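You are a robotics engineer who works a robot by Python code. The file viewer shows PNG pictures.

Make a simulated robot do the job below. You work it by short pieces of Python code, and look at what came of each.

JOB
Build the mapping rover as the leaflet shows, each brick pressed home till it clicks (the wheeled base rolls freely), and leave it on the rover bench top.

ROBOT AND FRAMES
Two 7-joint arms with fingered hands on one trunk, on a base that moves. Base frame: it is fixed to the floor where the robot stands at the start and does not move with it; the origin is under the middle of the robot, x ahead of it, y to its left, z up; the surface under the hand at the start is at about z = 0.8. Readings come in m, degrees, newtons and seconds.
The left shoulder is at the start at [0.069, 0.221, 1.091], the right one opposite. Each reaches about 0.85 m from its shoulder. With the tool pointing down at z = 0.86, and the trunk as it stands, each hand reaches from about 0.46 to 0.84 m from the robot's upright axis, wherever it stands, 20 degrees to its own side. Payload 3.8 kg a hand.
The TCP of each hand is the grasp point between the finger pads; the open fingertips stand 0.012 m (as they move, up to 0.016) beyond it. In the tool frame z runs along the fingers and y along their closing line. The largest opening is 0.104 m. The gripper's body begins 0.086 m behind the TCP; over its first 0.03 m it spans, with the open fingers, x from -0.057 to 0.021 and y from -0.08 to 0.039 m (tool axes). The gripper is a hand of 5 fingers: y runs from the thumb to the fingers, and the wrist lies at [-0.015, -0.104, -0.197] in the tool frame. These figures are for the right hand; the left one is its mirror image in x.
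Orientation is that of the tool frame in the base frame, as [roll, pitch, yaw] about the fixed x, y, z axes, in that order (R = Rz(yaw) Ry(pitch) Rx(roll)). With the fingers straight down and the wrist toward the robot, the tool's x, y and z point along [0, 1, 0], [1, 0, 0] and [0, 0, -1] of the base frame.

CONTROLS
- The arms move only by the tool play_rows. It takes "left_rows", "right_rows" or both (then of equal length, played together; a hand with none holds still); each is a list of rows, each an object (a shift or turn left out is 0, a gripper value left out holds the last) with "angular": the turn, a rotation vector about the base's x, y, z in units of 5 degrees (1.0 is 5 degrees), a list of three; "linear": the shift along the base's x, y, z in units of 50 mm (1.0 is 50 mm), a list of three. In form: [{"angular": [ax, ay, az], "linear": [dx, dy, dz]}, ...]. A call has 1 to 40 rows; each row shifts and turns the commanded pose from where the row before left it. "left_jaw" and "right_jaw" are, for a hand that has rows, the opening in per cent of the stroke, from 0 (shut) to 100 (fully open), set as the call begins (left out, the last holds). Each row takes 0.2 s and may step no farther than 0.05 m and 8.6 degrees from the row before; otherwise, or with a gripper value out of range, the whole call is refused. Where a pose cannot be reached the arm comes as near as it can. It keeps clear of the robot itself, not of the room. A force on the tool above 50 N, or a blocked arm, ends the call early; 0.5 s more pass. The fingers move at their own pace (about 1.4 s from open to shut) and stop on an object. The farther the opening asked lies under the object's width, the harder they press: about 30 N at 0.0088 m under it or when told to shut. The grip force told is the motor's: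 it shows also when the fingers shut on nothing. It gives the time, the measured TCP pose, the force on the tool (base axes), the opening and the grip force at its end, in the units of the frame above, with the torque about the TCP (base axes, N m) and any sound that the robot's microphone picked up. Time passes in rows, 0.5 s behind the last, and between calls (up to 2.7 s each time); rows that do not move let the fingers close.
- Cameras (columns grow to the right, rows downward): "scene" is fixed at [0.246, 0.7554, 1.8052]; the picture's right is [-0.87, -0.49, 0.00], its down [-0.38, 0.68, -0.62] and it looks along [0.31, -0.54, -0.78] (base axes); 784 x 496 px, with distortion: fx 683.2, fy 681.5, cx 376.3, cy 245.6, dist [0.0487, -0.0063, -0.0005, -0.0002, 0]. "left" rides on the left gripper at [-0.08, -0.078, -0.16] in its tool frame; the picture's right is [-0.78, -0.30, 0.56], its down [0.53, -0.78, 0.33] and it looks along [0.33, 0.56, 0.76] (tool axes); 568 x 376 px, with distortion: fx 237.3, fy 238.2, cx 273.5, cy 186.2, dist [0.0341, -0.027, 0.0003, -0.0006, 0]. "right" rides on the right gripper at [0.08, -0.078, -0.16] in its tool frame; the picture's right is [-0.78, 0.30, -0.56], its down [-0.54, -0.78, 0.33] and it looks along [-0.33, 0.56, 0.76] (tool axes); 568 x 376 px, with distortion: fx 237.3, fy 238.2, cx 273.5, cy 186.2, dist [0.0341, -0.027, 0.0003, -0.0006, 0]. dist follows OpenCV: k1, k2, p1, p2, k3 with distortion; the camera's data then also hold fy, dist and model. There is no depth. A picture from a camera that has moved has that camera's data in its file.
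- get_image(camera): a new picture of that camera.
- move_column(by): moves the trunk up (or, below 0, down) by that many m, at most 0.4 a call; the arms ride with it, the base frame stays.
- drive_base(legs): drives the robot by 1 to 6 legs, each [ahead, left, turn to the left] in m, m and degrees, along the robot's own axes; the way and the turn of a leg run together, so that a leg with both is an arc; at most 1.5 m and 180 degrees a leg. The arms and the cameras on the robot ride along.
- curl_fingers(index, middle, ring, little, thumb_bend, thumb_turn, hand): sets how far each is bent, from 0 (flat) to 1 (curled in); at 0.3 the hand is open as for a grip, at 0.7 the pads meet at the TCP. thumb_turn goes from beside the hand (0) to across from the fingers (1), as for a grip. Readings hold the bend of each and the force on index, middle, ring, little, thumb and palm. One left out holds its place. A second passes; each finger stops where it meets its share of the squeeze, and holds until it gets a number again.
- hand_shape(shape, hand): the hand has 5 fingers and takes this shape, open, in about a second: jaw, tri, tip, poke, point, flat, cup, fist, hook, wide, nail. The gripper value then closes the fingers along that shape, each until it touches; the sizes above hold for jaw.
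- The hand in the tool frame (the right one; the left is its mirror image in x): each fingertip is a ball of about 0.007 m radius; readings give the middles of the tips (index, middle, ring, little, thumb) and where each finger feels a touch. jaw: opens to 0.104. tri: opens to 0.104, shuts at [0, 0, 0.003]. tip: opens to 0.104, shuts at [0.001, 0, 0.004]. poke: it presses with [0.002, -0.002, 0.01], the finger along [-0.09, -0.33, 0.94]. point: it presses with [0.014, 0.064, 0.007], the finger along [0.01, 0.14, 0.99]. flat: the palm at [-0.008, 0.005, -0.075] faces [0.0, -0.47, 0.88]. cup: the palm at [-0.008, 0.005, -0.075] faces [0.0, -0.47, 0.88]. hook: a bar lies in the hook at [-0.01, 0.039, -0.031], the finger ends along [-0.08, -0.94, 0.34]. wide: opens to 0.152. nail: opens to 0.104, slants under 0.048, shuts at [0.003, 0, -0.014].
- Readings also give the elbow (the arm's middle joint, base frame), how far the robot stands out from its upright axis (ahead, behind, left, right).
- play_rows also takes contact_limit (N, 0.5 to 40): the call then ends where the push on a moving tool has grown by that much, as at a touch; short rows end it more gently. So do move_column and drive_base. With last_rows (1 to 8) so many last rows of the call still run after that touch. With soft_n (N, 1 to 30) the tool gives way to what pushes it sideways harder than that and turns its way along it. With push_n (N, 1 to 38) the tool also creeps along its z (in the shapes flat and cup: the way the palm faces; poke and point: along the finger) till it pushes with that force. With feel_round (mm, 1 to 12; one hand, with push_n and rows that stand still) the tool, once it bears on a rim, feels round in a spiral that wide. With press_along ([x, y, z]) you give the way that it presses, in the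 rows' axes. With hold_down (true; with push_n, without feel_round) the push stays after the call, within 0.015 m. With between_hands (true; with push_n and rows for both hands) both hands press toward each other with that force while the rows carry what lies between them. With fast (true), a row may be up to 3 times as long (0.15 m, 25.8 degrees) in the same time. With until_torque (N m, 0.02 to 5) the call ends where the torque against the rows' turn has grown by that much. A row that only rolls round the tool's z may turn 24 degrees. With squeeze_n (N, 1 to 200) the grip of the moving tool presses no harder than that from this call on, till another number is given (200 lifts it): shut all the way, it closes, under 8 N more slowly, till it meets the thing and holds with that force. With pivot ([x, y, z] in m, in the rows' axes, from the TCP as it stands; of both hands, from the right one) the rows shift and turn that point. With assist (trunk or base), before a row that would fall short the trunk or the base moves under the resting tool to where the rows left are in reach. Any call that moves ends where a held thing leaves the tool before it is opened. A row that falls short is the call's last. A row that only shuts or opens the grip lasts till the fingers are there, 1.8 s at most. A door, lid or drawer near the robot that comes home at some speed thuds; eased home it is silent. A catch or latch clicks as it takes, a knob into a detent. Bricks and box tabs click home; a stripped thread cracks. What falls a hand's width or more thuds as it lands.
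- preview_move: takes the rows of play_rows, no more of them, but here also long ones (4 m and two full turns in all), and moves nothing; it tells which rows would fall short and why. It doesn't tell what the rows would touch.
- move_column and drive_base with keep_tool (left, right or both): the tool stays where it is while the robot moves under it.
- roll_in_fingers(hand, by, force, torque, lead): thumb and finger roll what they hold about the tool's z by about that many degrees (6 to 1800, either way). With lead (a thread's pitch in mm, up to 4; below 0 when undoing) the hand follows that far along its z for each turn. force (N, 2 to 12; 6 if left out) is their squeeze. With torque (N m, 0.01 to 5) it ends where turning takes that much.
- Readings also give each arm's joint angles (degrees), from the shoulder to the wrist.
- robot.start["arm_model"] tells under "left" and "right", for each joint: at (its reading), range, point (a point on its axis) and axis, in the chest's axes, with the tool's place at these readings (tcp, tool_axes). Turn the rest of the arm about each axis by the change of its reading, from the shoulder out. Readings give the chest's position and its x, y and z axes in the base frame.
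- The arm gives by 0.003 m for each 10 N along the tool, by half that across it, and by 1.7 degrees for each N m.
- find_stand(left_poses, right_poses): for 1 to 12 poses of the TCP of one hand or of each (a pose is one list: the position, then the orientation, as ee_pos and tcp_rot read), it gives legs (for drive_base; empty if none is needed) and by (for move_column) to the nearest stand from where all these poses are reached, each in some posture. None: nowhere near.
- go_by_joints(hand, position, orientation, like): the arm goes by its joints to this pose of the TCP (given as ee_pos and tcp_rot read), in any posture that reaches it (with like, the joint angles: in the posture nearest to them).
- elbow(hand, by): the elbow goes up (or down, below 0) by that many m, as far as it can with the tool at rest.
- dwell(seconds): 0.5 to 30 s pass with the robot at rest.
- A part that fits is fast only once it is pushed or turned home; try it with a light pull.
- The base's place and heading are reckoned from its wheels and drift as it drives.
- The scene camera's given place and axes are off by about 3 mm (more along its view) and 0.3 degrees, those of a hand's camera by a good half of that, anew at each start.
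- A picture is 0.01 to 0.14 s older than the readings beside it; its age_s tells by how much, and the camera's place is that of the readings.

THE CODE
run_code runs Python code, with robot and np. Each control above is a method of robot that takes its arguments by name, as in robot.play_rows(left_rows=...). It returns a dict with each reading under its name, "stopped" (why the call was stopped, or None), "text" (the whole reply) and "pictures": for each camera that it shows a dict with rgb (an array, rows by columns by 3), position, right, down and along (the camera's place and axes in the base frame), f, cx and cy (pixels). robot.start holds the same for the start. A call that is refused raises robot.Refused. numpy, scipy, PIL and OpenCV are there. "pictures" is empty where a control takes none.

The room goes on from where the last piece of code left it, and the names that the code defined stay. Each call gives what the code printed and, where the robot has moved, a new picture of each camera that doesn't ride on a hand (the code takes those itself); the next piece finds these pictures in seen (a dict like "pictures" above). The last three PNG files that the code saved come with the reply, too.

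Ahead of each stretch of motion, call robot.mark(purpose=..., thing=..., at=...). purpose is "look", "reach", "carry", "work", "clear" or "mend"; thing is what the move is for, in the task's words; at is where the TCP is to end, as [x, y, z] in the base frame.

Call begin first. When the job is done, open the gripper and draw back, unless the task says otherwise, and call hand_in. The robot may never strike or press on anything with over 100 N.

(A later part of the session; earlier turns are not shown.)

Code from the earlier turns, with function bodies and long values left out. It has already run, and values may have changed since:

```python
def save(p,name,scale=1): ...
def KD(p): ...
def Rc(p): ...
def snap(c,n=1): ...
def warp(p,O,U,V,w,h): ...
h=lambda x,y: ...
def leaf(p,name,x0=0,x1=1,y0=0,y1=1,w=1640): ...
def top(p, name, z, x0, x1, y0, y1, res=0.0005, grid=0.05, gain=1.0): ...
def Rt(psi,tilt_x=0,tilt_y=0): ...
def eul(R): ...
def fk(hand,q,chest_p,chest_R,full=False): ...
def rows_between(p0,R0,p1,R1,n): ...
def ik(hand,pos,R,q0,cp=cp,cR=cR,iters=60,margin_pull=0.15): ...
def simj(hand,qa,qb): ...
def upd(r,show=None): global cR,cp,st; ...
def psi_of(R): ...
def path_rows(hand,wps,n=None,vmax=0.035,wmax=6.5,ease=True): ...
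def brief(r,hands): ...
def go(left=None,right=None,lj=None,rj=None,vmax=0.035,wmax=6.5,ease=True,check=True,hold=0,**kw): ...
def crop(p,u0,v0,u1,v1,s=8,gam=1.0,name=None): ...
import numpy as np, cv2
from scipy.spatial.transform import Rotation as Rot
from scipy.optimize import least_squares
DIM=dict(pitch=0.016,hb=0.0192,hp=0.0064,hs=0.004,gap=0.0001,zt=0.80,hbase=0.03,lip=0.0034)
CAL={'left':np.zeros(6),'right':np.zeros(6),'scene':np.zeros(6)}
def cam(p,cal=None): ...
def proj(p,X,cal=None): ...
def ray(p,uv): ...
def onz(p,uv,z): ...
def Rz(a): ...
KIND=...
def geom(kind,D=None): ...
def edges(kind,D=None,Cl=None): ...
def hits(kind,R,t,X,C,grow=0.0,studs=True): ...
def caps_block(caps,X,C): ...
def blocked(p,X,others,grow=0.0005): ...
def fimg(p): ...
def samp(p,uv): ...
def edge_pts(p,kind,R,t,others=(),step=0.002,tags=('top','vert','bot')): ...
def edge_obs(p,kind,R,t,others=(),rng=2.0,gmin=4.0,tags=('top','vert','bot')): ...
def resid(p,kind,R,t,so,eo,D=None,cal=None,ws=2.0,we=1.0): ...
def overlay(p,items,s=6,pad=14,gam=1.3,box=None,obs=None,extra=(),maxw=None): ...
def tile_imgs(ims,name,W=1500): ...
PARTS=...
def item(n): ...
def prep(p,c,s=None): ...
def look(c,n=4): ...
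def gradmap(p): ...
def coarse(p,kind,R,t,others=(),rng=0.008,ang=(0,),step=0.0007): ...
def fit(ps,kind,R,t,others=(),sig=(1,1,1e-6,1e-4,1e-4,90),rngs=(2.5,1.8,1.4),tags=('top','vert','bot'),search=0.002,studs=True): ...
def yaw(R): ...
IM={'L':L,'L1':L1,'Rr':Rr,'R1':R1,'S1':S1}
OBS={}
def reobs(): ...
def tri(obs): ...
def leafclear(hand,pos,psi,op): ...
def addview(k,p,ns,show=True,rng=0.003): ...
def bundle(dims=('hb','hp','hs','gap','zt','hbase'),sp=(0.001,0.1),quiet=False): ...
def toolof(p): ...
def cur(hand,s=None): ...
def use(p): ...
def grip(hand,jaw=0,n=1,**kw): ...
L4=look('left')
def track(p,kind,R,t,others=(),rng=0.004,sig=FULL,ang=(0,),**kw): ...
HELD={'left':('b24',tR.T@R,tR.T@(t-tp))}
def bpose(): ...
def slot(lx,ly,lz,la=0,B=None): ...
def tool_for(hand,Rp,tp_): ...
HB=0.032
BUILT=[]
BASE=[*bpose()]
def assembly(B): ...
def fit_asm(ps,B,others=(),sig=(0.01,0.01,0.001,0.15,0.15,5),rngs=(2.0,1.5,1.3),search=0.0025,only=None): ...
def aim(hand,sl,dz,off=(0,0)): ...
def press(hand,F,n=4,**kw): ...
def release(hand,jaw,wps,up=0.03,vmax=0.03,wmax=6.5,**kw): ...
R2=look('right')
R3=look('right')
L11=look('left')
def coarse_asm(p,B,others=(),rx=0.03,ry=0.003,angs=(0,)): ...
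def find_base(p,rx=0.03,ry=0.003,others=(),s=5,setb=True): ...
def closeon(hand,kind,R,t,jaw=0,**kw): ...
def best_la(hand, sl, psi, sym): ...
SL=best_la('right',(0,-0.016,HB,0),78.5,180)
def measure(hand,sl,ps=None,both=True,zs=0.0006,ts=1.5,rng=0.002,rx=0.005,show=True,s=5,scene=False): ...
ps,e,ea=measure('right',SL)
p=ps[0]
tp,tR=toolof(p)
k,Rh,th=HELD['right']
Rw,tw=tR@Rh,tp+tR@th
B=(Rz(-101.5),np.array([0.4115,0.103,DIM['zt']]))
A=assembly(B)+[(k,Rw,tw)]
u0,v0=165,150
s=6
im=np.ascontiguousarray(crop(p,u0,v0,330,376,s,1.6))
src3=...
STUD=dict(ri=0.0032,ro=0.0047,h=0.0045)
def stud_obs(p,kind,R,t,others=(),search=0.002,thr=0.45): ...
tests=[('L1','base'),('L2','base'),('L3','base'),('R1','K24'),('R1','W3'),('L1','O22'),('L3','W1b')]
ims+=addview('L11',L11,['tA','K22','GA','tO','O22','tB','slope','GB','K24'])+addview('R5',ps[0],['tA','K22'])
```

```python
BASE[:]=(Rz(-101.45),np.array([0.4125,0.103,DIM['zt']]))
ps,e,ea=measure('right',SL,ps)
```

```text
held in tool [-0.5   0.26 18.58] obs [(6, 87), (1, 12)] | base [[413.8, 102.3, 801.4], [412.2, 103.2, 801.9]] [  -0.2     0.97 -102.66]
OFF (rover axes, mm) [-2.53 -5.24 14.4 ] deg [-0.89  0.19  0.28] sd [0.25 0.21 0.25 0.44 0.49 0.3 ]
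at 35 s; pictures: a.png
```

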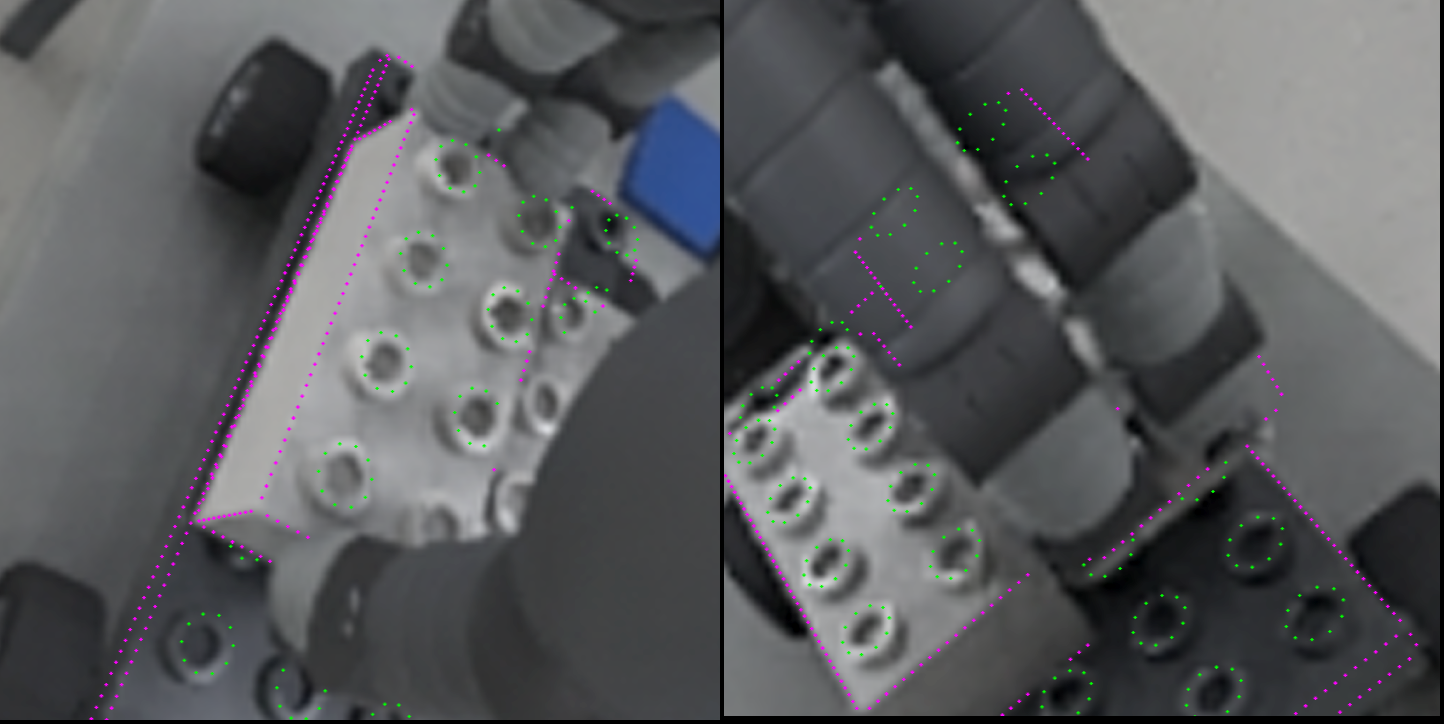

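```python
src4=r'''
def rob(r,c=0.4): return np.sign(r)*c*np.sqrt(np.log1p((r/c)**2))
def blocked(p,X,others,grow=0.0005):
    C=cam(p)[0]; out=np.zeros(len(X),bool)
    if len(X)==0: return out
    for o in others: out|=hits(o[0],o[1],o[2],X,C,o[3] if (len(o)>3 and grow<0) else grow)
    out|=caps_block(p.get('caps',[]),X,C)
    uv=proj(p,X); H,W=p['rgb'].shape[:2]
    out|=(uv[:,0]<3)|(uv[:,1]<3)|(uv[:,0]>W-4)|(uv[:,1]>H-4)
    if 'mask' in p:
        iu=np.clip(np.round(uv).astype(int),0,[W-1,H-1]); out|=p['mask'][iu[:,1],iu[:,0]]
    return out
def fit(ps,kind,R,t,others=(),sig=(1,1,1e-6,1e-4,1e-4,90),rngs=(2.5,1.8,1.4),tags=('top','vert','bot'),search=0.002,studs=True):
    if isinstance(ps,dict): ps=[ps]
    sig=np.array(sig,float)
    if KIND[kind][3]=='round': sig[5]=1e-4
    R0,t0=R,np.array(t,float); sc=np.r_[[1e-3]*3,[1.]*3]; free=sig>np.r_[[1e-5]*3,[1e-3]*3]; x=np.zeros(free.sum())
    def pose(x):
        y=np.zeros(6); y[free]=x; y=y*sc; return Rot.from_rotvec(y[3:],degrees=True).as_matrix()@R0,t0+y[:3]
    for it,rg in enumerate(rngs):
        R,t=pose(x)
        O=[(p,stud_obs(p,kind,R,t,others,search) if studs and p['cam']!='scene' else [],edge_obs(p,kind,R,t,others,rg,tags=tags)) for p in ps]
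        f=lambda x:np.concatenate([rob(resid(p,kind,*pose(x),so,eo),1.0 if it==0 else 0.45) for p,so,eo in O]+[0.4*x*sc[free]/sig[free]])
        x=least_squares(f,x).x
    R,t=pose(x); r=f(x)[:-len(x)]
    return R,t,O,(round(float(np.median(np.abs(r))),2) if len(r) else None,[len(o[1]) for o in O],[0 if o[2] is None else len(o[2]['idx']) for o in O])
def fit_asm(ps,B,others=(),sig=(0.01,0.01,0.001,0.15,0.15,5),rngs=(2.0,1.5,1.3),search=0.003):
    if isinstance(ps,dict): ps=[ps]
    sig=np.array(sig,float); sc=np.r_[[1e-3]*3,[1.]*3]; x=np.zeros(6)
    pose=lambda x:(Rot.from_rotvec(x[3:],degrees=True).as_matrix()@B[0],B[1]+x[:3]*1e-3)
    for it,rg in enumerate(rngs):
        A=assembly(pose(x)); O=[]
        for p in ps:
            for i,(k,R,t) in enumerate(A):
                oth=[a for j,a in enumerate(A) if j!=i]
                so=stud_obs(p,k,R,t,oth+list(others),search if it==0 else 0.0018) if p['cam']!='scene' else []
                eo=edge_obs(p,k,R,t,oth+list(others),rg,tags=('top','vert'))
                O.append((i,p,so,eo))
        def f(x):
            A=assembly(pose(x)); return np.concatenate([rob(resid(p,*A[i],so,eo,we=0.7),1.5 if it==0 else 0.5) for i,p,so,eo in O]+[0.5*x*sc/sig])
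        x=least_squares(f,x).x
    r=f(x)[:-6]
    return pose(x),(round(float(np.median(np.abs(r))),2),sum(len(o[2]) for o in O),sum(0 if o[3] is None else len(o[3]['idx']) for o in O))
def measure(hand,sl,ps=None,both=False,zs=0.0006,ts=1.5,rng=0.002,rx=0.004,ry=0.002,show=True,scene=False,hw0=0.056,size=360):
    oh='left' if hand=='right' else 'right'
    ps=ps or ([look(hand)]+([look(oh)] if both else [])+([look('scene')] if scene else []))
    p=ps[0]; tp,tR=toolof(p); k,Rh,th=HELD[hand]; rnd=KIND[k][3]=='round'
    Rw0,tw0=tR@Rh,tp+tR@th; Rw,tw=Rw0,tw0
    if rng: Rw,tw,_,_=track(p,k,Rw,tw,rng=rng,sig=(0.003,0.003,zs,ts,ts,3))
    B0=(Rz(yaw(BASE[0])),np.r_[BASE[1][:2],DIM['zt']]); Bs=[]
    for q in ps:
        B=coarse_asm(q,B0,[(k,Rw,tw,0.004)],rx,ry) if rx else B0
        B,_=fit_asm(q,B,[(k,Rw,tw,0.002)]); Bs.append(B)
    Rr_,tr_=Bs[0][0].T@Rw,Bs[0][0].T@(tw-Bs[0][1])
    rv=lambda v:Rot.from_rotvec(v,degrees=True).as_matrix()
    def un(x):
        BB=[(rv(x[9+6*i:12+6*i])@B[0],B[1]+x[6+6*i:9+6*i]*1e-3) for i,B in enumerate(Bs)]
        R_,t_=rv(x[3:6])@Rr_,tr_+x[:3]*1e-3
        return BB,[(B[0]@R_,B[1]+B[0]@t_) for B in BB]
    x=np.zeros(6+6*len(ps))
    for rg in (2.0,1.5,1.3):
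        BB,WW=un(x); O=[]
        for j,q in enumerate(ps):
            A=assembly(BB[j])+[(k,*WW[j],0.0015)]
            for i,a in enumerate(A):
                oth=[b for m,b in enumerate(A) if m!=i]; last=i==len(A)-1
                O.append((j,i,stud_obs(q,*a[:3],oth,0.0018) if q['cam']!='scene' else [],edge_obs(q,*a[:3],oth,rg,tags=('top','vert','bot') if last else ('top','vert'))))
        def f(x):
            BB,WW=un(x); AA=[assembly(BB[j])+[(k,*WW[j])] for j in range(len(ps))]
            r=[rob(resid(ps[j],*AA[j][i],so,eo,we=0.7),0.5) for j,i,so,eo in O]
            for B in BB: r.append(0.4*np.r_[(B[1][2]-DIM['zt'])/0.0009,np.degrees(B[0][:2,2])/0.15,(B[1][:2]-BB[0][1][:2])/0.003,(yaw(B[0])-yaw(BB[0][0]))/0.3])
            d=Rot.from_matrix(WW[0][0]@Rw0.T).as_rotvec(degrees=True)
            r.append(0.4*np.r_[(WW[0][1]-tw0)/[0.003,0.003,zs],d/[ts,ts,0.01 if rnd else 4]])
            return np.concatenate(r)
        sol=least_squares(f,x); x=sol.x
    sd=np.sqrt(np.diag(np.linalg.inv(sol.jac.T@sol.jac)))[:6]*0.4
    BB,WW=un(x); B=BB[0]; Rw,tw=WW[0]; BASE[:]=B; HELD[hand]=(k,tR.T@Rw,tR.T@(tw-tp))
    Rs,ts_=slot(*sl,B=B); e=B[0].T@(tw-ts_); ea=B[0].T@Rot.from_matrix(Rw@Rs.T).as_rotvec(degrees=True)
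    if rnd: ea=B[0].T@np.degrees(np.cross(Rs[:,2],Rw[:,2]))
    n=len(BUILT)+1
    print('held in tool',np.round(tR.T@(tw-tp)*1e3,2),'obs',[(len(o[2]),0 if o[3] is None else len(o[3]['idx'])) for o in O if o[1]==n],'| base',[np.round(b[1]*1e3,1).tolist() for b in BB],np.round(eul(B[0]),2))
    print('OFF (rover axes, mm)',np.round(e*1e3,2),'deg',np.round(ea,2),'sd',np.round(sd,2))
    use(p)
    if show:
        ims=[]
        for j,q in enumerate(ps):
            uv=proj(q,WW[j][1])[0]; d=np.linalg.norm(WW[j][1]-q['position']); hw=hw0*q['f']/d
            ims.append(overlay(q,assembly(BB[j])+[(k,*WW[j])],s=size/hw,box=(int(uv[0]-hw),int(uv[1]-hw),int(uv[0]+hw),int(uv[1]+hw))))
        tile_imgs(ims,'a.png')
    return ps,e,ea
'''
open('vis4.py','w').write(src4); exec(src4)
np.set_printoptions(suppress=True)
BASE[:]=(Rz(-101.45),np.array([0.4125,0.103,DIM['zt']]))
ps,e,ea=measure('right',SL,ps[:1],hw0=0.075)
```

```text
held in tool [-0.4   0.14 18.39] obs [(6, 86)] | base [[411.5, 102.0, 802.5]] [   0.02    0.03 -101.53]
OFF (rover axes, mm) [-2.83 -2.93 13.63] deg [-1.23  0.92 -0.86] sd [0.28 0.26 0.5  0.41 0.49 0.25]
at 35 s; pictures: a.png
```

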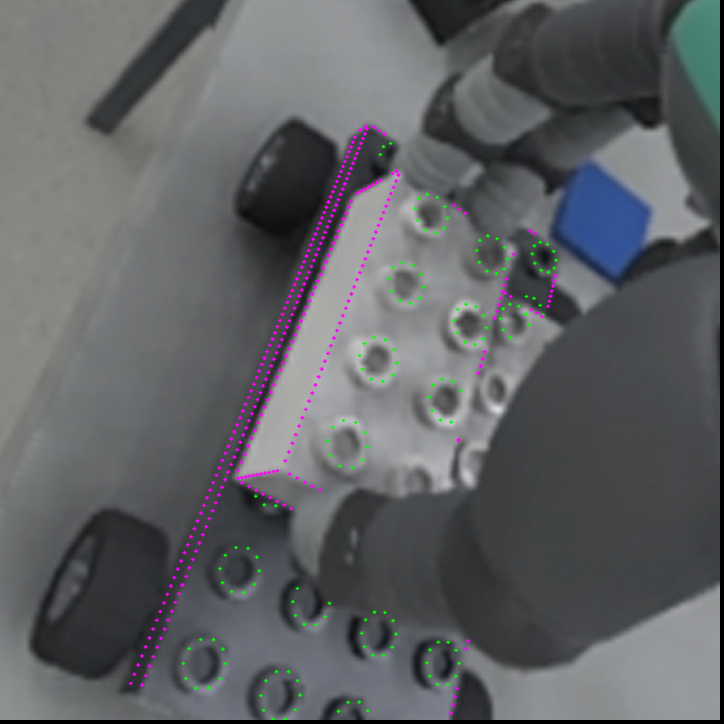

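```python
print(eul(aim('right',SL,0.0062,(0,-0.0007))[1]))
r=go(right=[aim('right',SL,0.0062,(0,-0.0007))],vmax=0.005,hold=1)
ps,e,ea=measure('right',SL,ts=0.7,hw0=0.07)
```

```text
[179.94495416   0.81307802 168.85834231]
t=36.1 stopped=None
 right pos [0.392, 0.106, 0.8592] rot [-179.9, 0.4, 168.9] psi 78.9 F [-0.2, -0.2, 0.1] T [-0.01, -0.03, 0.0] open 0.05 grip 29.9 ff [15.5, 14.5, 0.0, 0.1, 30.0, 0.1]
   tips [[0.0084, 0.0365, 0.0035], [-0.0092, 0.0353, 0.0033], [0.0001, -0.0361, 0.0031]] q [70, 22, -67, 114, 64, -73, 2]
  >> right_touch: [[0.0079, 0.0314, 0.0045], [-0.0097, 0.0319, 0.0038], -, -, [0.0, -0.0309, 0.0031]]
  >> right joints allow a turn about the tool's z of: [160.0, -170.0]
held in tool [-0.49  0.07 18.37] obs [(5, 91)] | base [[411.3, 101.6, 802.2]] [   0.03   -0.08 -101.47]
OFF (rover axes, mm) [ 0.74 -1.75  7.6 ] deg [-0.13 -0.22  0.12] sd [0.27 0.27 0.51 0.36 0.41 0.24]
at 36 s; pictures: scene, a.png
```

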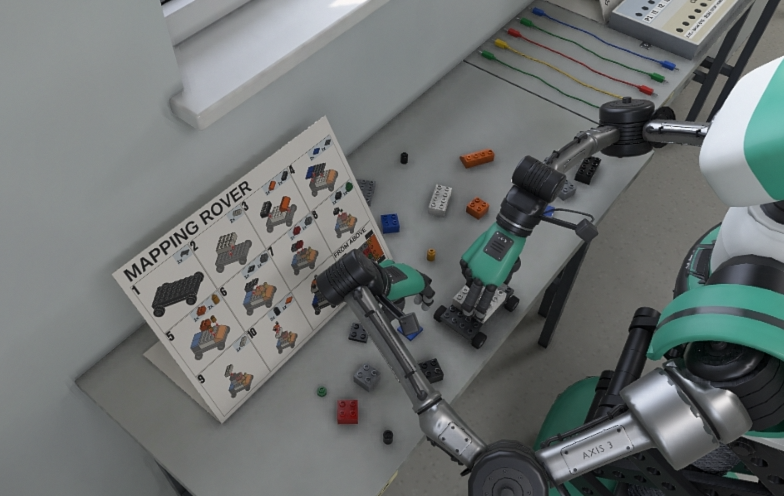

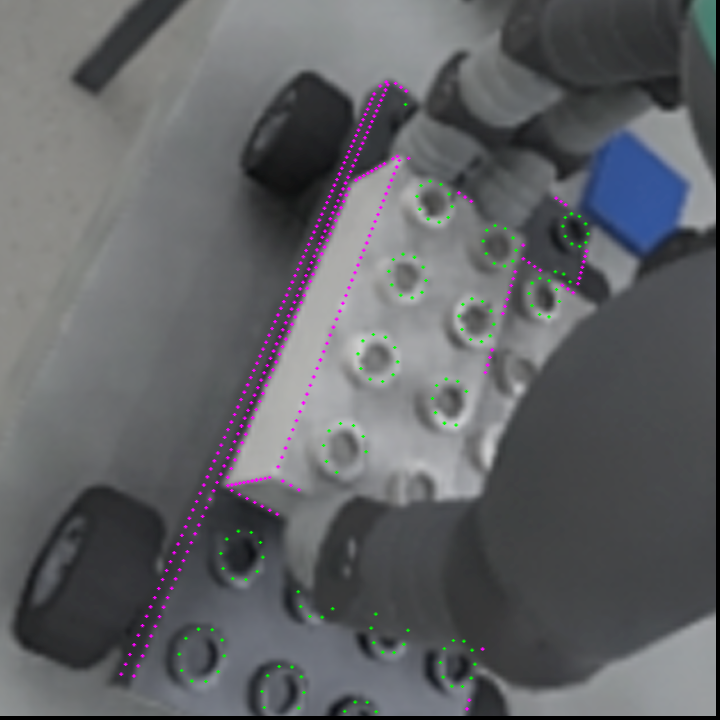

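```python
r=go(right=[aim('right',SL,0.0056),aim('right',SL,-0.001)],vmax=0.002,contact_limit=5)
ps,e,ea=measure('right',SL,ts=0.7,hw0=0.07)
```

```text
t=37.8 stopped=stopped in row 6 (right hand): the force on the tool changed by as much as was asked; the commanded pose now lies on the row's line, as far along as the tool got
 right pos [0.3943, 0.1056, 0.8558] rot [-179.9, 0.4, 168.8] psi 78.8 F [-0.1, -0.1, 1.9] T [0.01, 0.01, -0.02] open 0.0499 grip 30.0 ff [15.2, 14.5, 0.0, 0.0, 29.7, 0.1]
   tips [[0.0084, 0.0365, 0.0035], [-0.0092, 0.0353, 0.0033], [0.0001, -0.0361, 0.0031]] q [70, 22, -67, 113, 64, -73, 2]
  >> right_touch: [[0.0075, 0.0314, 0.0037], [-0.0091, 0.0318, 0.0042], -, -, [0.0007, -0.0309, 0.0027]]
  >> right joints allow a turn about the tool's z of: [80.0, -170.0]
  >> stopped in row 6 (right hand): the force on the tool changed by as much as was asked; the commanded pose now lies on the row's line, as far along as the tool got
held in tool [-0.52 -0.14 17.89] obs [(5, 89)] | base [[411.9, 102.8, 801.8]] [   0.04   -0.04 -101.21]
OFF (rover axes, mm) [ 0.87 -0.86  5.22] deg [-0.05 -0.04 -0.04] sd [0.27 0.27 0.53 0.4  0.43 0.26]
at 38 s; pictures: scene, a.png
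```

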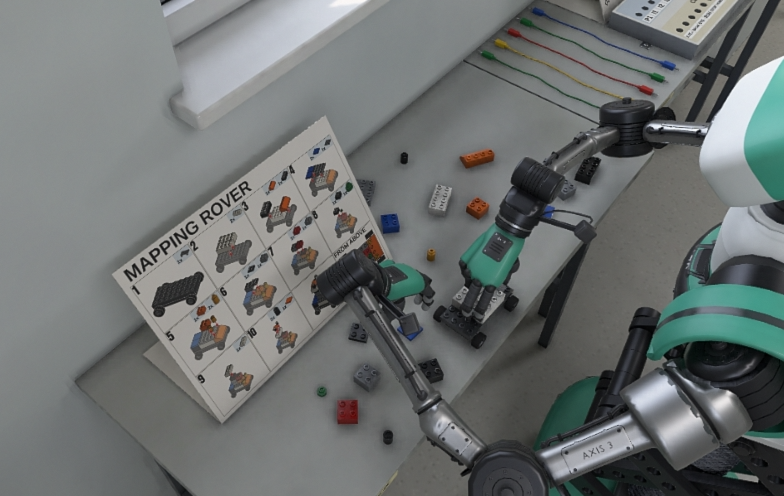

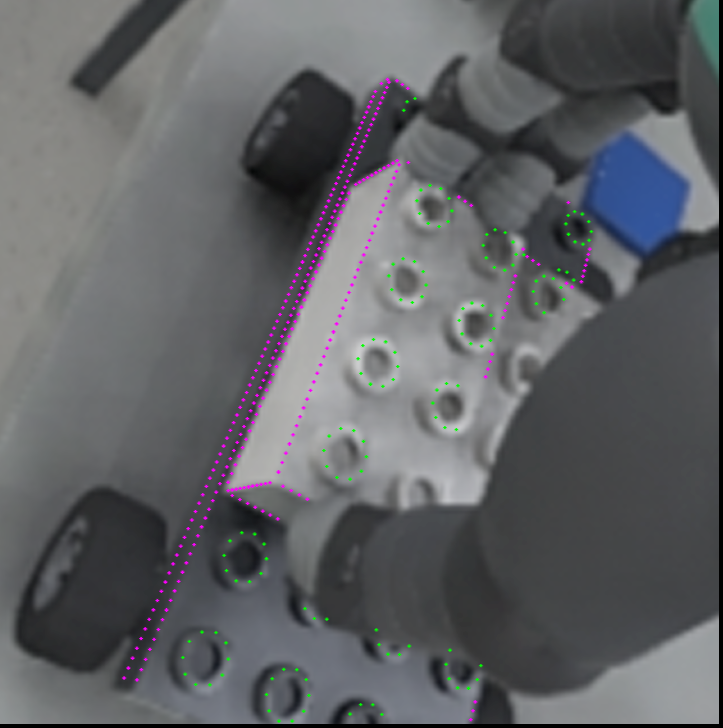

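```python
def shove(hand,F,depth=0.026,step=0.002,**kw):
    n=int(round(depth/step))
    r=upd(robot.play_rows(**{hand+'_rows':[{'linear':[0,0,-step/0.05]}]*n},contact_limit=F,**kw)); brief(r,[hand]); return r
robot.mark(purpose='work',thing='press the second white 2x4 brick home (step 2)',at=list(map(float,cur('right')[0]-[0,0,0.005])))
r=shove('right',31)
ps,e,ea=measure('right',SL,ts=1.0,zs=0.003,hw0=0.07)
```

```text
t=41.4 stopped=stopped in row 13 (right hand): the force on the tool changed by as much as was asked; the commanded pose now lies on the row's line, as far along as the tool got
 right pos [0.3977, 0.1063, 0.8491] rot [179.0, 1.3, 169.1] psi 79.1 F [0.4, 0.0, 4.9] T [0.05, -0.01, 0.02] open 0.0501 grip 30.1 ff [14.0, 15.7, 0.0, 0.0, 29.4, 0.1]
   tips [[0.0081, 0.0363, 0.0045], [-0.0083, 0.0365, 0.0023], [0.0001, -0.0372, 0.0033]] q [69, 22, -67, 114, 62, -71, 1]
  >> right_touch: [[0.009, 0.0313, 0.0042], [-0.0083, 0.0327, 0.0029], -, -, [0.0001, -0.0316, 0.0033]]
  >> right joints allow a turn about the tool's z of: [80.0, -170.0]
  >> heard: click
  >> stopped in row 13 (right hand): the force on the tool changed by as much as was asked; the commanded pose now lies on the row's line, as far along as the tool got
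held in tool [-0.54 -0.78 15.68] obs [(5, 96)] | base [[412.8, 103.3, 802.5]] [  -0.01   -0.05 -101.03]
OFF (rover axes, mm) [ 0.41 -0.56  0.74] deg [-0.78 -0.36  0.16] sd [0.37 0.32 0.62 0.38 0.39 0.26]
at 42 s; pictures: scene, a.png
```

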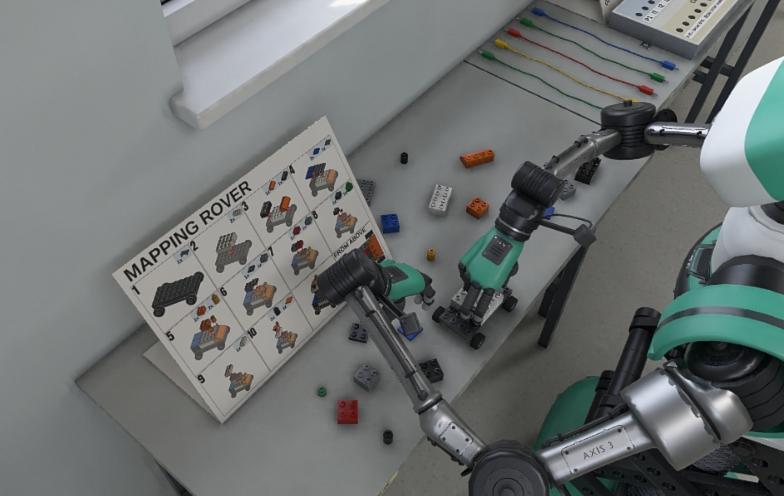

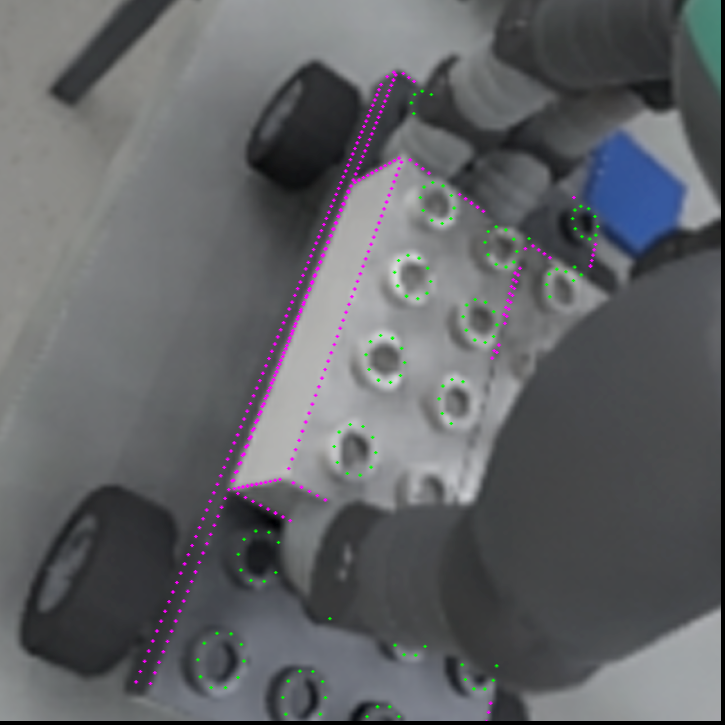

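```python
BUILT.append(('W3','b24',0,-0.016,HB,0))
FREE=['W2','slope','K24','tA','tB','p44','O22','aA','aB','Kp','GA','GB','red','K22','green','rA','rB','tO','blue']
def localize(p,skip=(),base=False,verbose=True):
    if p.get('loc'): return
    items=[]
    for n in FREE:
        if n in skip or KIND[PARTS[n][0]][3]=='round': continue
        it=item(n); d=np.linalg.norm(it[2]-p['position'])
        if d<0.42 and not blocked(p,(it[2]+[0,0,0.02])[None],[])[0] and (it[2]-p['position'])@p['along']>0.55*d: items.append((n,it))
    if not items: print('localize: nothing'); return
    c0=CAL[p['cam']]; x=np.zeros(6); cv=lambda v:np.r_[v[:3]*1e-3,np.radians(v[3:])]
    pos0=p['position'].copy(); R0=cam(p,np.zeros(6))[1].copy()
    def setp(x): p['position']=pos0+x[:3]*1e-3; p['_R']=R0@Rot.from_rotvec(x[3:],degrees=True).as_matrix().T
    for it_,rg in enumerate((2.5,1.6,1.3)):
        setp(x); O=[(it,stud_obs(p,*it,(),0.003 if it_==0 else 0.002),edge_obs(p,*it,(),rg)) for n,it in items]
        def f(x):
            setp(x); return np.concatenate([rob(resid(p,*it,so,eo,ws=1.5,we=0.4),1.0 if it_==0 else 0.4) for it,so,eo in O]+[0.4*x/[0.8,0.8,0.8,0.12,0.12,0.12]])
        sol=least_squares(f,x); x=sol.x
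    setp(x); p['loc']=True
    if verbose: print('loc',[n for n,_ in items],np.round(x,2),'sd',np.round(np.sqrt(np.diag(np.linalg.inv(sol.jac.T@sol.jac)))[:3]*0.4,2))
def see(hand,name,rng=0.003,p=None,ang=(0,)):
    p=p or look(hand); localize(p,[name]); kd,R,t=item(name)
    R,t,O,q=track(p,kd,R,t,rng=rng,sig=None,ang=ang); tp,tR=toolof(p); use(p)
    print(name,'shift',np.round((t[:2]-PARTS[name][1:3])*1e3,1),round(yaw(R)-PARTS[name][3],1),q,'in tool',np.round(tR.T@(t-tp)*1e3,1),'psi',round(psi_of(tR),1))
    return p,R,t,overlay(p,[(kd,R,t)],s=5,pad=20,maxw=600)
kd,R,t=item('slope'); g=t+R@[-0.0033,0,0]
robot.mark(purpose='clear',thing='second white brick, now on the base',at=[float(g[0]),float(g[1]),0.862])
r=release('right',76,[([0.45,-0.02,0.895],68),([g[0]-0.01,g[1]+0.02,0.88],52),([g[0],g[1],0.862],yaw(R)+90)],vmax=0.038)
p,R,t,im=see('right','slope')
tile_imgs([im,find_base(look('scene'),0.02)],'a.png')
```

```text
t=46.6 stopped=None
 right pos [0.5668, -0.2449, 0.8585] rot [-180.0, -0.1, 140.0] psi 50.0 F [-0.4, -0.3, 0.4] T [-0.01, 0.01, -0.01] open 0.0776 grip 0.0 ff [0.1, 0.0, 0.0, 0.1, 0.0, 0.0]
   tips [[0.0086, 0.0472, 0.0047], [-0.0083, 0.0462, 0.0037], [-0.0001, -0.048, 0.0021]] q [62, 58, -43, 96, 85, -68, -24]
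  >> right joints allow a turn about the tool's z of: [190.0, -140.0]
loc ['W2', 'p44', 'O22', 'blue'] [-0.52 -0.98 -0.46 -0.04  0.05 -0.02] sd [0.22 0.33 0.44]
slope shift [ 0.9 -0.4] 0.1 (0.23, [4], [133]) in tool [-2.8 -0.2 58.5] psi 50.1
scene base [414.  105.  802.1] [   0.04    0.02 -101.06] (0.08, 0, 333) moved [-1.8  0.8 -0.4]
at 47 s; pictures: scene, a.png
```

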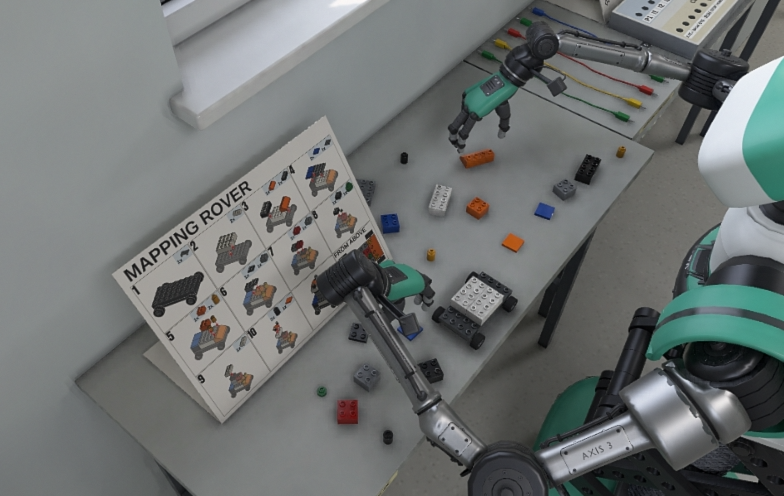

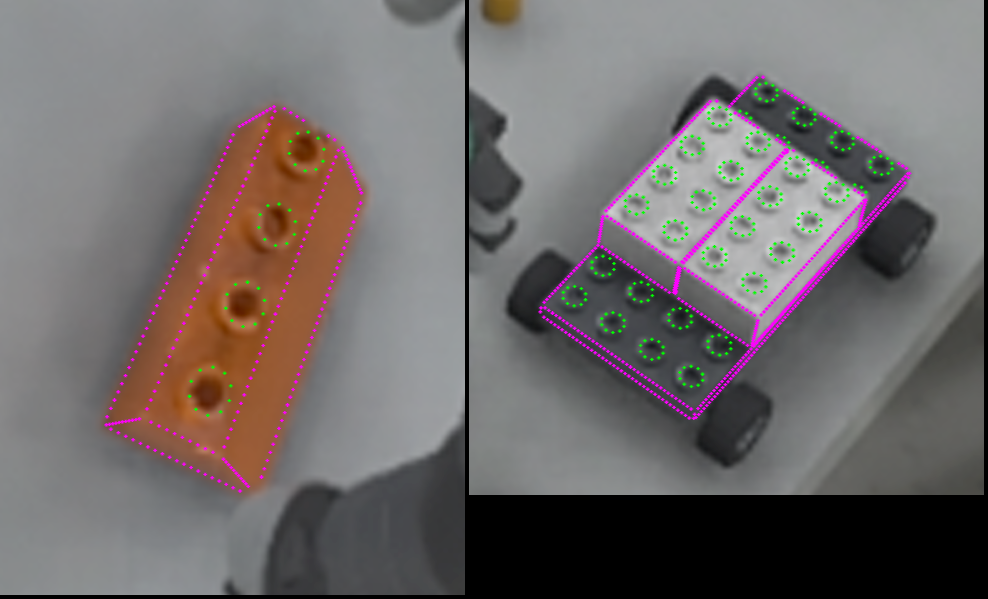

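```python
for lip in (0.002,0.003,0.004,0.005,0.006,0.007):
    DIM['lip']=lip; out=[]
    for pp in (p,R3,R2,L11):
        R_,t_,O,q=fit(pp,'slope',R,t); out.append((q[0],np.round(t_[:2]*1e3,1).tolist()))
    print(lip,out)
tile_imgs([crop(p,215,190,290,300,8,1.3),crop(R3,190,10,260,130,7,1.3)],'a.png')
```

```text
0.002 [(0.09, [568.5, -247.3]), (0.08, [567.4, -247.6]), (0.18, [567.1, -247.5]), (0.11, [567.1, -245.4])]
0.003 [(0.18, [568.7, -247.5]), (0.08, [567.4, -247.6]), (0.19, [567.2, -247.5]), (0.11, [567.1, -245.4])]
0.004 [(0.19, [568.7, -247.5]), (0.1, [567.5, -247.6]), (0.16, [567.2, -247.5]), (0.11, [567.1, -245.4])]
0.005 [(0.15, [568.5, -247.5]), (0.1, [567.5, -247.6]), (0.11, [567.1, -247.5]), (0.11, [567.0, -245.5])]
0.006 [(0.08, [568.4, -247.4]), (0.07, [567.4, -247.6]), (0.09, [566.9, -247.5]), (0.11, [567.0, -245.5])]
0.007 [(0.09, [568.2, -247.3]), (0.09, [567.3, -247.6]), (0.09, [566.7, -247.4]), (0.11, [566.9, -245.4])]
at 47 s; pictures: a.png
```

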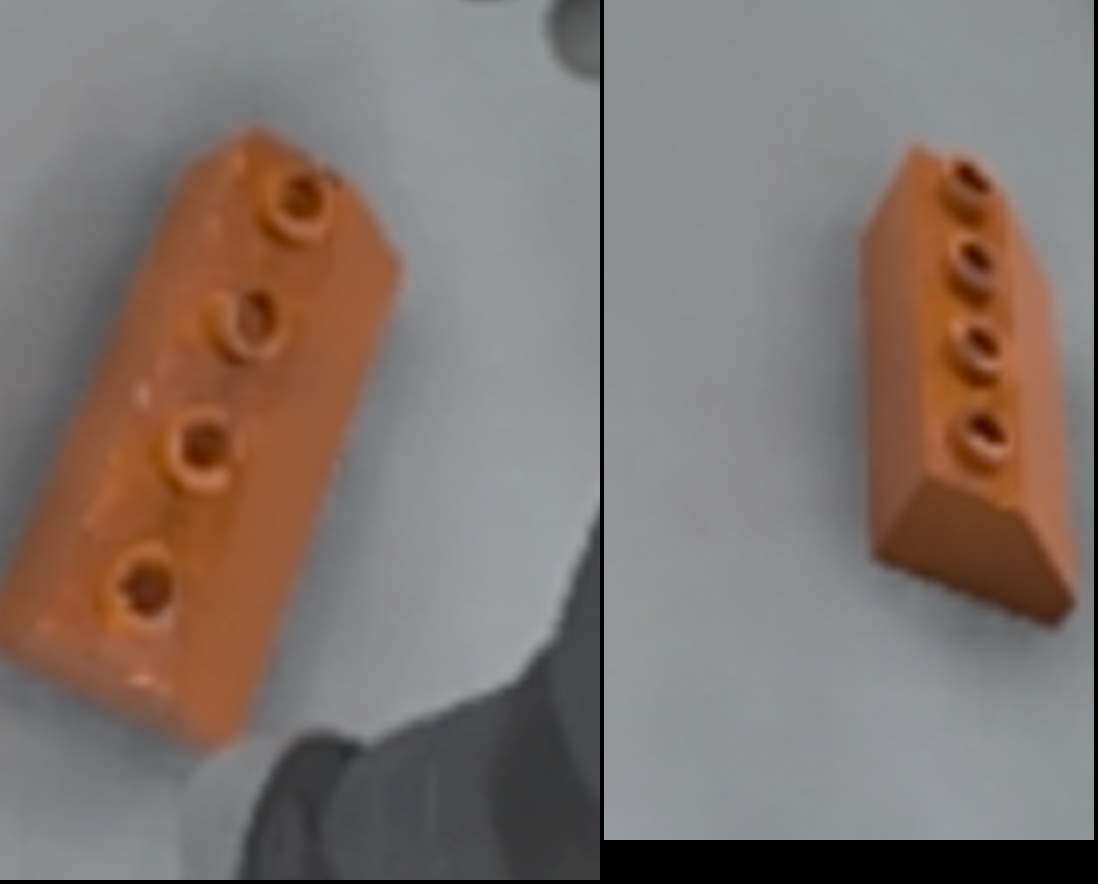

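```python
DIM['lip']=0.0062
def descend(hand,name,R,t,psi,hz,off=(0,0),thing='',jaw=None,vmax=0.014,**kw):
    tgt=t+R@[off[0],off[1],hz]; robot.mark(purpose='reach',thing=thing,at=list(map(float,tgt)))
    z0=cur(hand)[0][2]; mid=max(0.6*(z0-tgt[2]),0.004)
    PARTS[name+'_n']=[PARTS[name][0],t[0],t[1],yaw(R)]
    a={hand:[(tgt+[0,0,mid],psi),(tgt,psi)],hand[0]+'j':jaw}
    r=go(**a,vmax=vmax,hold=0 if kw else 1,**kw)
    return see(hand,name)
p,R,t,im=see('right','slope',p=p)
p,R,t,im=descend('right','slope',R,t,yaw(R)+90,0.015,(-0.003,0),'orange slope (step 3)')
tile_imgs([im],'a.png')
```

```text
slope shift [ 0.6 -0.2] 0.4 (0.08, [4], [134]) in tool [-2.4 -0.3 58.5] psi 50.1
t=48.1 stopped=None
 right pos [0.5647, -0.243, 0.8156] rot [179.9, -0.7, 140.4] psi 50.4 F [-0.3, -0.4, 0.2] T [0.0, 0.02, -0.02] open 0.0776 grip 0.0 ff [0.0, 0.0, 0.1, 0.0, 0.1, 0.1]
   tips [[0.0086, 0.0472, 0.0047], [-0.0083, 0.0462, 0.0037], [-0.0001, -0.048, 0.0021]] q [58, 58, -46, 95, 85, -63, -27]
  >> right joints allow a turn about the tool's z of: [190.0, -140.0]
loc ['W2', 'p44', 'O22', 'blue'] [-1.06 -0.92 -0.45 -0.06 -0.03 -0.06] sd [0.17 0.3  0.38]
slope shift [ 0.4 -0. ] 0.7 (0.08, [4], [137]) in tool [-4.9 -0.2 13.8] psi 50.5
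at 48 s; pictures: scene, a.png
```

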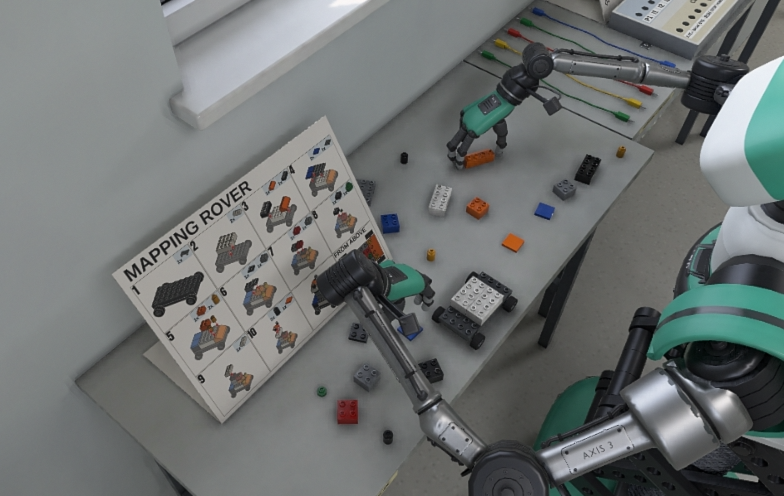

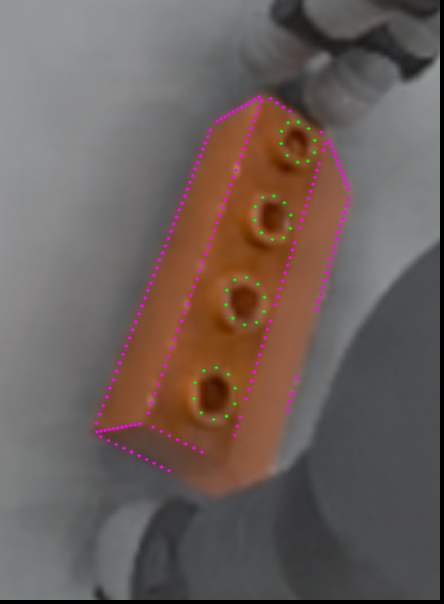

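```python
def closeon(hand,name,R,t,jaw=0,ts=0.7,**kw):
    r=grip(hand,jaw,**kw); p=look(hand); localize(p,[name]); kind=PARTS[name][0]
    R,t,O,q=track(p,kind,R,t,sig=(0.003,0.003,0.00025,ts,ts,3)); tp,tR=toolof(p)
    HELD[hand]=(kind,tR.T@R,tR.T@(t-tp)); use(p)
    if name in FREE: FREE.remove(name)
    print('in tool',np.round(tR.T@(t-tp)*1e3,1),'part',np.round(eul(R),2),'z',round((t[2]-DIM['zt'])*1e3,2),q)
    return p,overlay(p,[(kind,R,t)],s=5,pad=20)
r=go(right=[(t+R@[-0.003,0,0.0145],yaw(R)+90)],vmax=0.003,ease=False)
p,im=closeon('right','slope',R,t); tile_imgs([im],'b.png')
```

```text
t=48.5 stopped=None
 right pos [0.5665, -0.2446, 0.8167] rot [-180.0, -0.1, 140.5] psi 50.5 F [-0.2, 0.3, 0.1] T [0.0, 0.01, 0.04] open 0.0776 grip 0.2 ff [0.0, 0.1, 0.0, 0.0, 0.1, 0.0]
   tips [[0.0086, 0.0472, 0.0047], [-0.0083, 0.0462, 0.0037], [-0.0001, -0.048, 0.0021]] q [58, 58, -46, 95, 85, -63, -27]
  >> right joints allow a turn about the tool's z of: [190.0, -140.0]
t=50.0 stopped=None
 right pos [0.5667, -0.2445, 0.8163] rot [-180.0, -0.1, 140.5] psi 50.5 F [-0.2, 0.6, -0.3] T [-0.04, -0.01, 0.01] open 0.0522 grip 29.8 ff [15.5, 14.2, 0.1, 0.0, 29.6, 0.0]
   tips [[0.0078, 0.0369, 0.004], [-0.0087, 0.0374, 0.004], [0.0004, -0.0351, 0.0021]] q [58, 58, -46, 95, 85, -63, -27]
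  >> left_mean force: [0.02, -0.14, -0.07]
  >> right_mean force: [0.14, -0.24, 0.11]
  >> right_touch: [[0.0082, 0.0323, 0.0039], [-0.0086, 0.0328, 0.0047], -, -, [-0.0003, -0.03, 0.0029]]
  >> right joints allow a turn about the tool's z of: [190.0, -140.0]
loc ['W2', 'p44', 'O22', 'blue'] [-0.81 -0.68 -0.8  -0.05 -0.05 -0.01] sd [0.17 0.3  0.38]
in tool [-2.4  1.6 13.8] part [ -0.18   0.39 -39.76] z 0.06 (0.08, [3], [119])
at 50 s; pictures: scene, b.png
```

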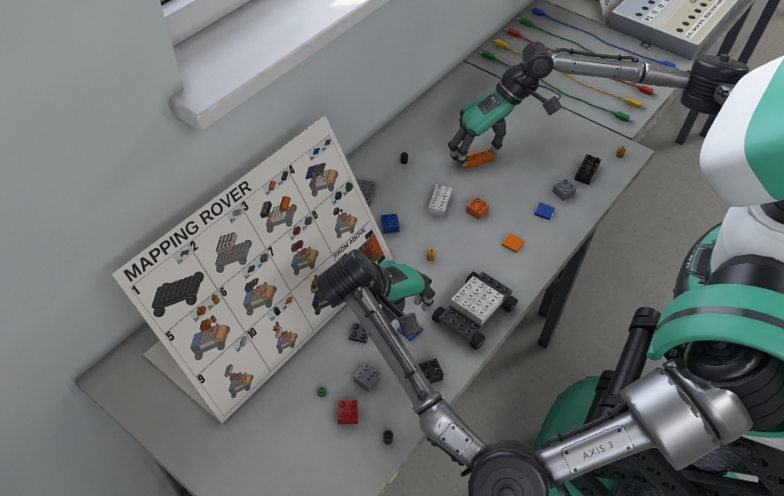

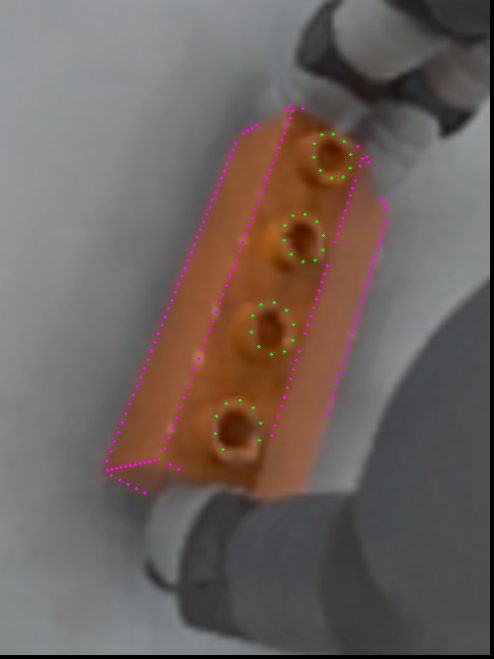

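```python
src4=src4.replace("Rw0,tw0=tR@Rh,tp+tR@th; Rw,tw=Rw0,tw0","Rw,tw=tR@Rh,tp+tR@th; Rw0,tw0=tR@HELD0[hand][1],tp+tR@HELD0[hand][2]"); exec(src4); open('vis4.py','w').write(src4)
HELD0={'right':HELD['right']}
_closeon=closeon
def closeon(hand,*a,**k):
    o=_closeon(hand,*a,**k); HELD0[hand]=HELD[hand]; return o
SL=(0.048,0,HB,0)
pos,Rtool=aim('right',SL,0.011,(0.004,0)); p0,R0=cur('right'); print(pos,eul(Rtool))
robot.mark(purpose='carry',thing='orange slope to the front of the base (step 3)',at=list(map(float,aim('right',SL,0)[0])))
r=go(right=[(p0+[-0.002,0.003,0.04],R0),([0.52,-0.16,0.89],30),([0.42,0.01,0.89],-7),(pos+[0,-0.002,0.015],Rtool),(pos,Rtool)],vmax=0.036,hold=1)
ps,e,ea=measure('right',SL,ts=0.7,zs=0.0004,both=True)
```

```text
[0.40281315 0.056728   0.8589112 ] [179.89675079   0.40389425  79.18066941]
t=53.6 stopped=None
 right pos [0.4039, 0.0575, 0.8619] rot [179.7, 0.5, 79.4] psi -10.6 F [0.7, -1.2, -0.1] T [0.01, 0.01, 0.0] open 0.0505 grip 30.0 ff [15.5, 14.3, 0.0, 0.0, 29.8, 0.0]
   tips [[0.0078, 0.0369, 0.004], [-0.0087, 0.0374, 0.004], [-0.0006, -0.0354, 0.0036]] q [87, 13, -85, 119, 42, -112, 105]
  >> right_touch: [[0.0079, 0.033, 0.0041], [-0.0094, 0.0327, 0.0039], -, -, [-0.0006, -0.03, 0.003]]
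  >> right joints allow a turn about the tool's z of: [70.0, -260.0]
held in tool [-2.24  1.01 13.56] obs [(3, 121), (4, 49)] | base [[413.7, 105.4, 802.8], [414.1, 106.0, 802.3]] [   0.01    0.06 -101.03]
OFF (rover axes, mm) [ 3.94  0.18 13.11] deg [ 0.51 -0.61  0.2 ] sd [0.13 0.17 0.19 0.37 0.29 0.3 ]
at 54 s; pictures: scene, a.png
```

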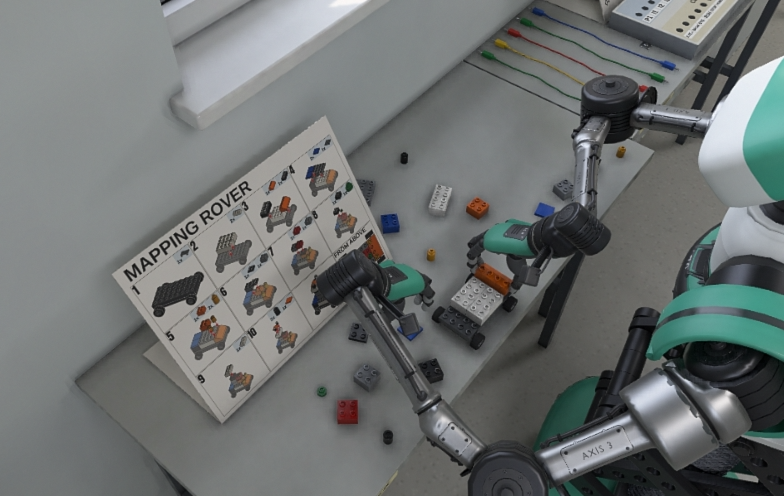

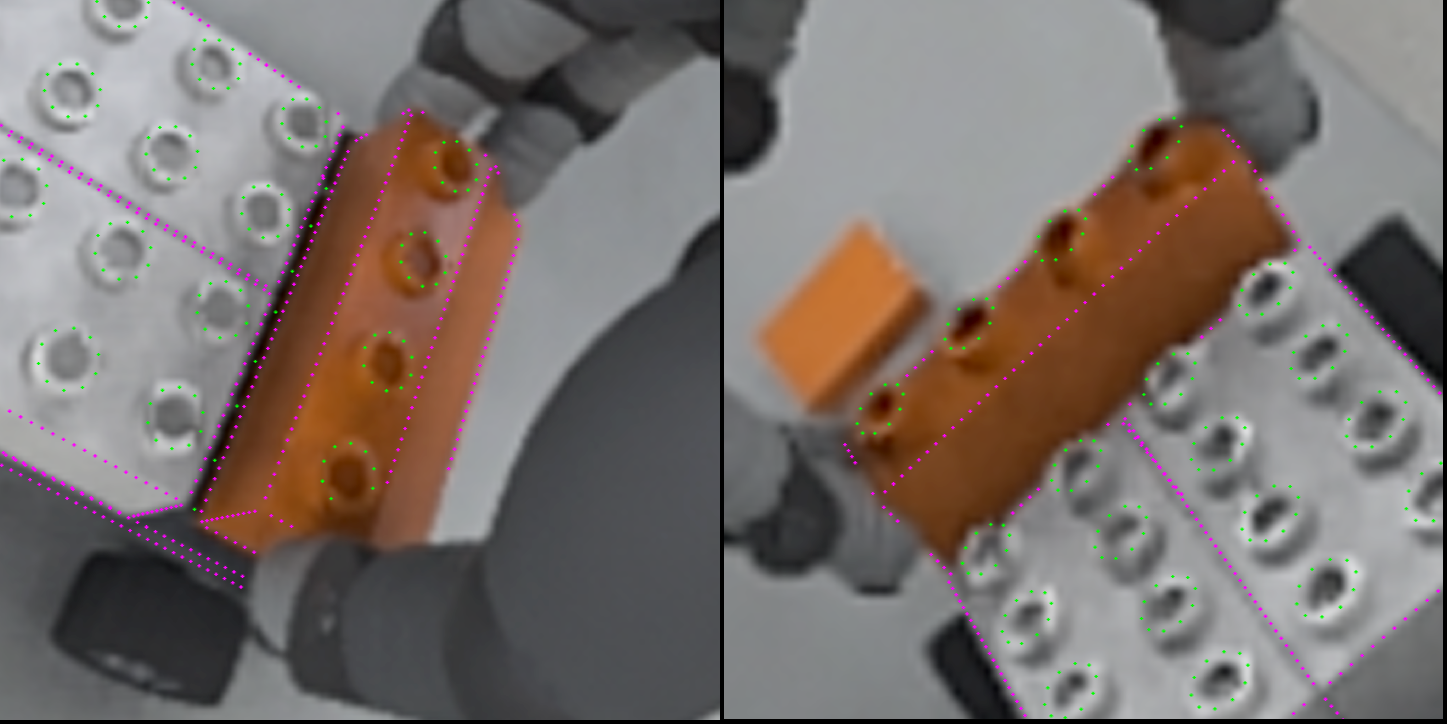

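```python
r=go(right=[aim('right',SL,0.006,(0.0004,0))],vmax=0.005,hold=1)
ps,e,ea=measure('right',SL,ts=0.7,zs=0.0004,both=True,show=False)
if np.abs(e[:2]).max()<0.0025:
    r=go(right=[aim('right',SL,min(e[2]-0.0005,0.0054)),aim('right',SL,-0.001)],vmax=0.002,contact_limit=5)
    ps,e,ea=measure('right',SL,ts=0.7,zs=0.0006,both=True)
```

```text
t=54.8 stopped=None
 right pos [0.4043, 0.0606, 0.8529] rot [-179.7, 0.0, 79.0] psi -11.0 F [-0.2, -0.3, 0.8] T [0.01, -0.01, 0.01] open 0.0505 grip 29.8 ff [15.4, 14.3, 0.1, 0.0, 29.7, 0.0]
   tips [[0.0078, 0.0369, 0.004], [-0.0087, 0.0374, 0.004], [-0.0006, -0.0354, 0.0036]] q [91, 13, -89, 118, 45, -108, 109]
  >> right_touch: [[0.0085, 0.0333, 0.0035], [-0.0086, 0.0332, 0.0041], -, -, [-0.0006, -0.0297, 0.0032]]
  >> right joints allow a turn about the tool's z of: [70.0, -260.0]
held in tool [-2.65  1.21 14.  ] obs [(4, 94), (4, 46)] | base [[414.3, 105.5, 803.5], [414.2, 105.7, 801.5]] [   0.07    0.09 -101.09]
OFF (rover axes, mm) [ 1.08 -0.1   4.54] deg [ 0.04 -0.22  0.41] sd [0.17 0.19 0.2  0.34 0.3  0.3 ]
t=56.2 stopped=stopped in row 5 (right hand): the force on the tool changed by as much as was asked; the commanded pose now lies on the row's line, as far along as the tool got
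 right pos [0.4046, 0.0614, 0.8513] rot [-179.7, -0.1, 78.6] psi -11.4 F [-1.0, -0.5, 1.6] T [0.0, 0.01, 0.0] open 0.0502 grip 30.2 ff [15.2, 14.7, 0.1, 0.1, 30.4, 0.1]
   tips [[0.0078, 0.0369, 0.004], [-0.0087, 0.0374, 0.004], [-0.0006, -0.0354, 0.0036]] q [95, 13, -93, 118, 49, -105, 112]
  >> right_touch: [[0.008, 0.0332, 0.0043], [-0.0088, 0.0328, 0.0042], -, -, [-0.0016, -0.0313, 0.0027]]
  >> right joints allow a turn about the tool's z of: [70.0, -260.0]
  >> stopped in row 5 (right hand): the force on the tool changed by as much as was asked; the commanded pose now lies on the row's line, as far along as the tool got
held in tool [-2.99  0.91 13.83] obs [(3, 90), (4, 45)] | base [[414.0, 104.7, 803.0], [414.4, 106.0, 801.3]] [   0.04    0.14 -100.93]
OFF (rover axes, mm) [0.16 0.02 2.92] deg [-0.2  -0.45 -0.1 ] sd [0.2  0.22 0.22 0.41 0.31 0.37]
at 56 s; pictures: scene, a.png
```

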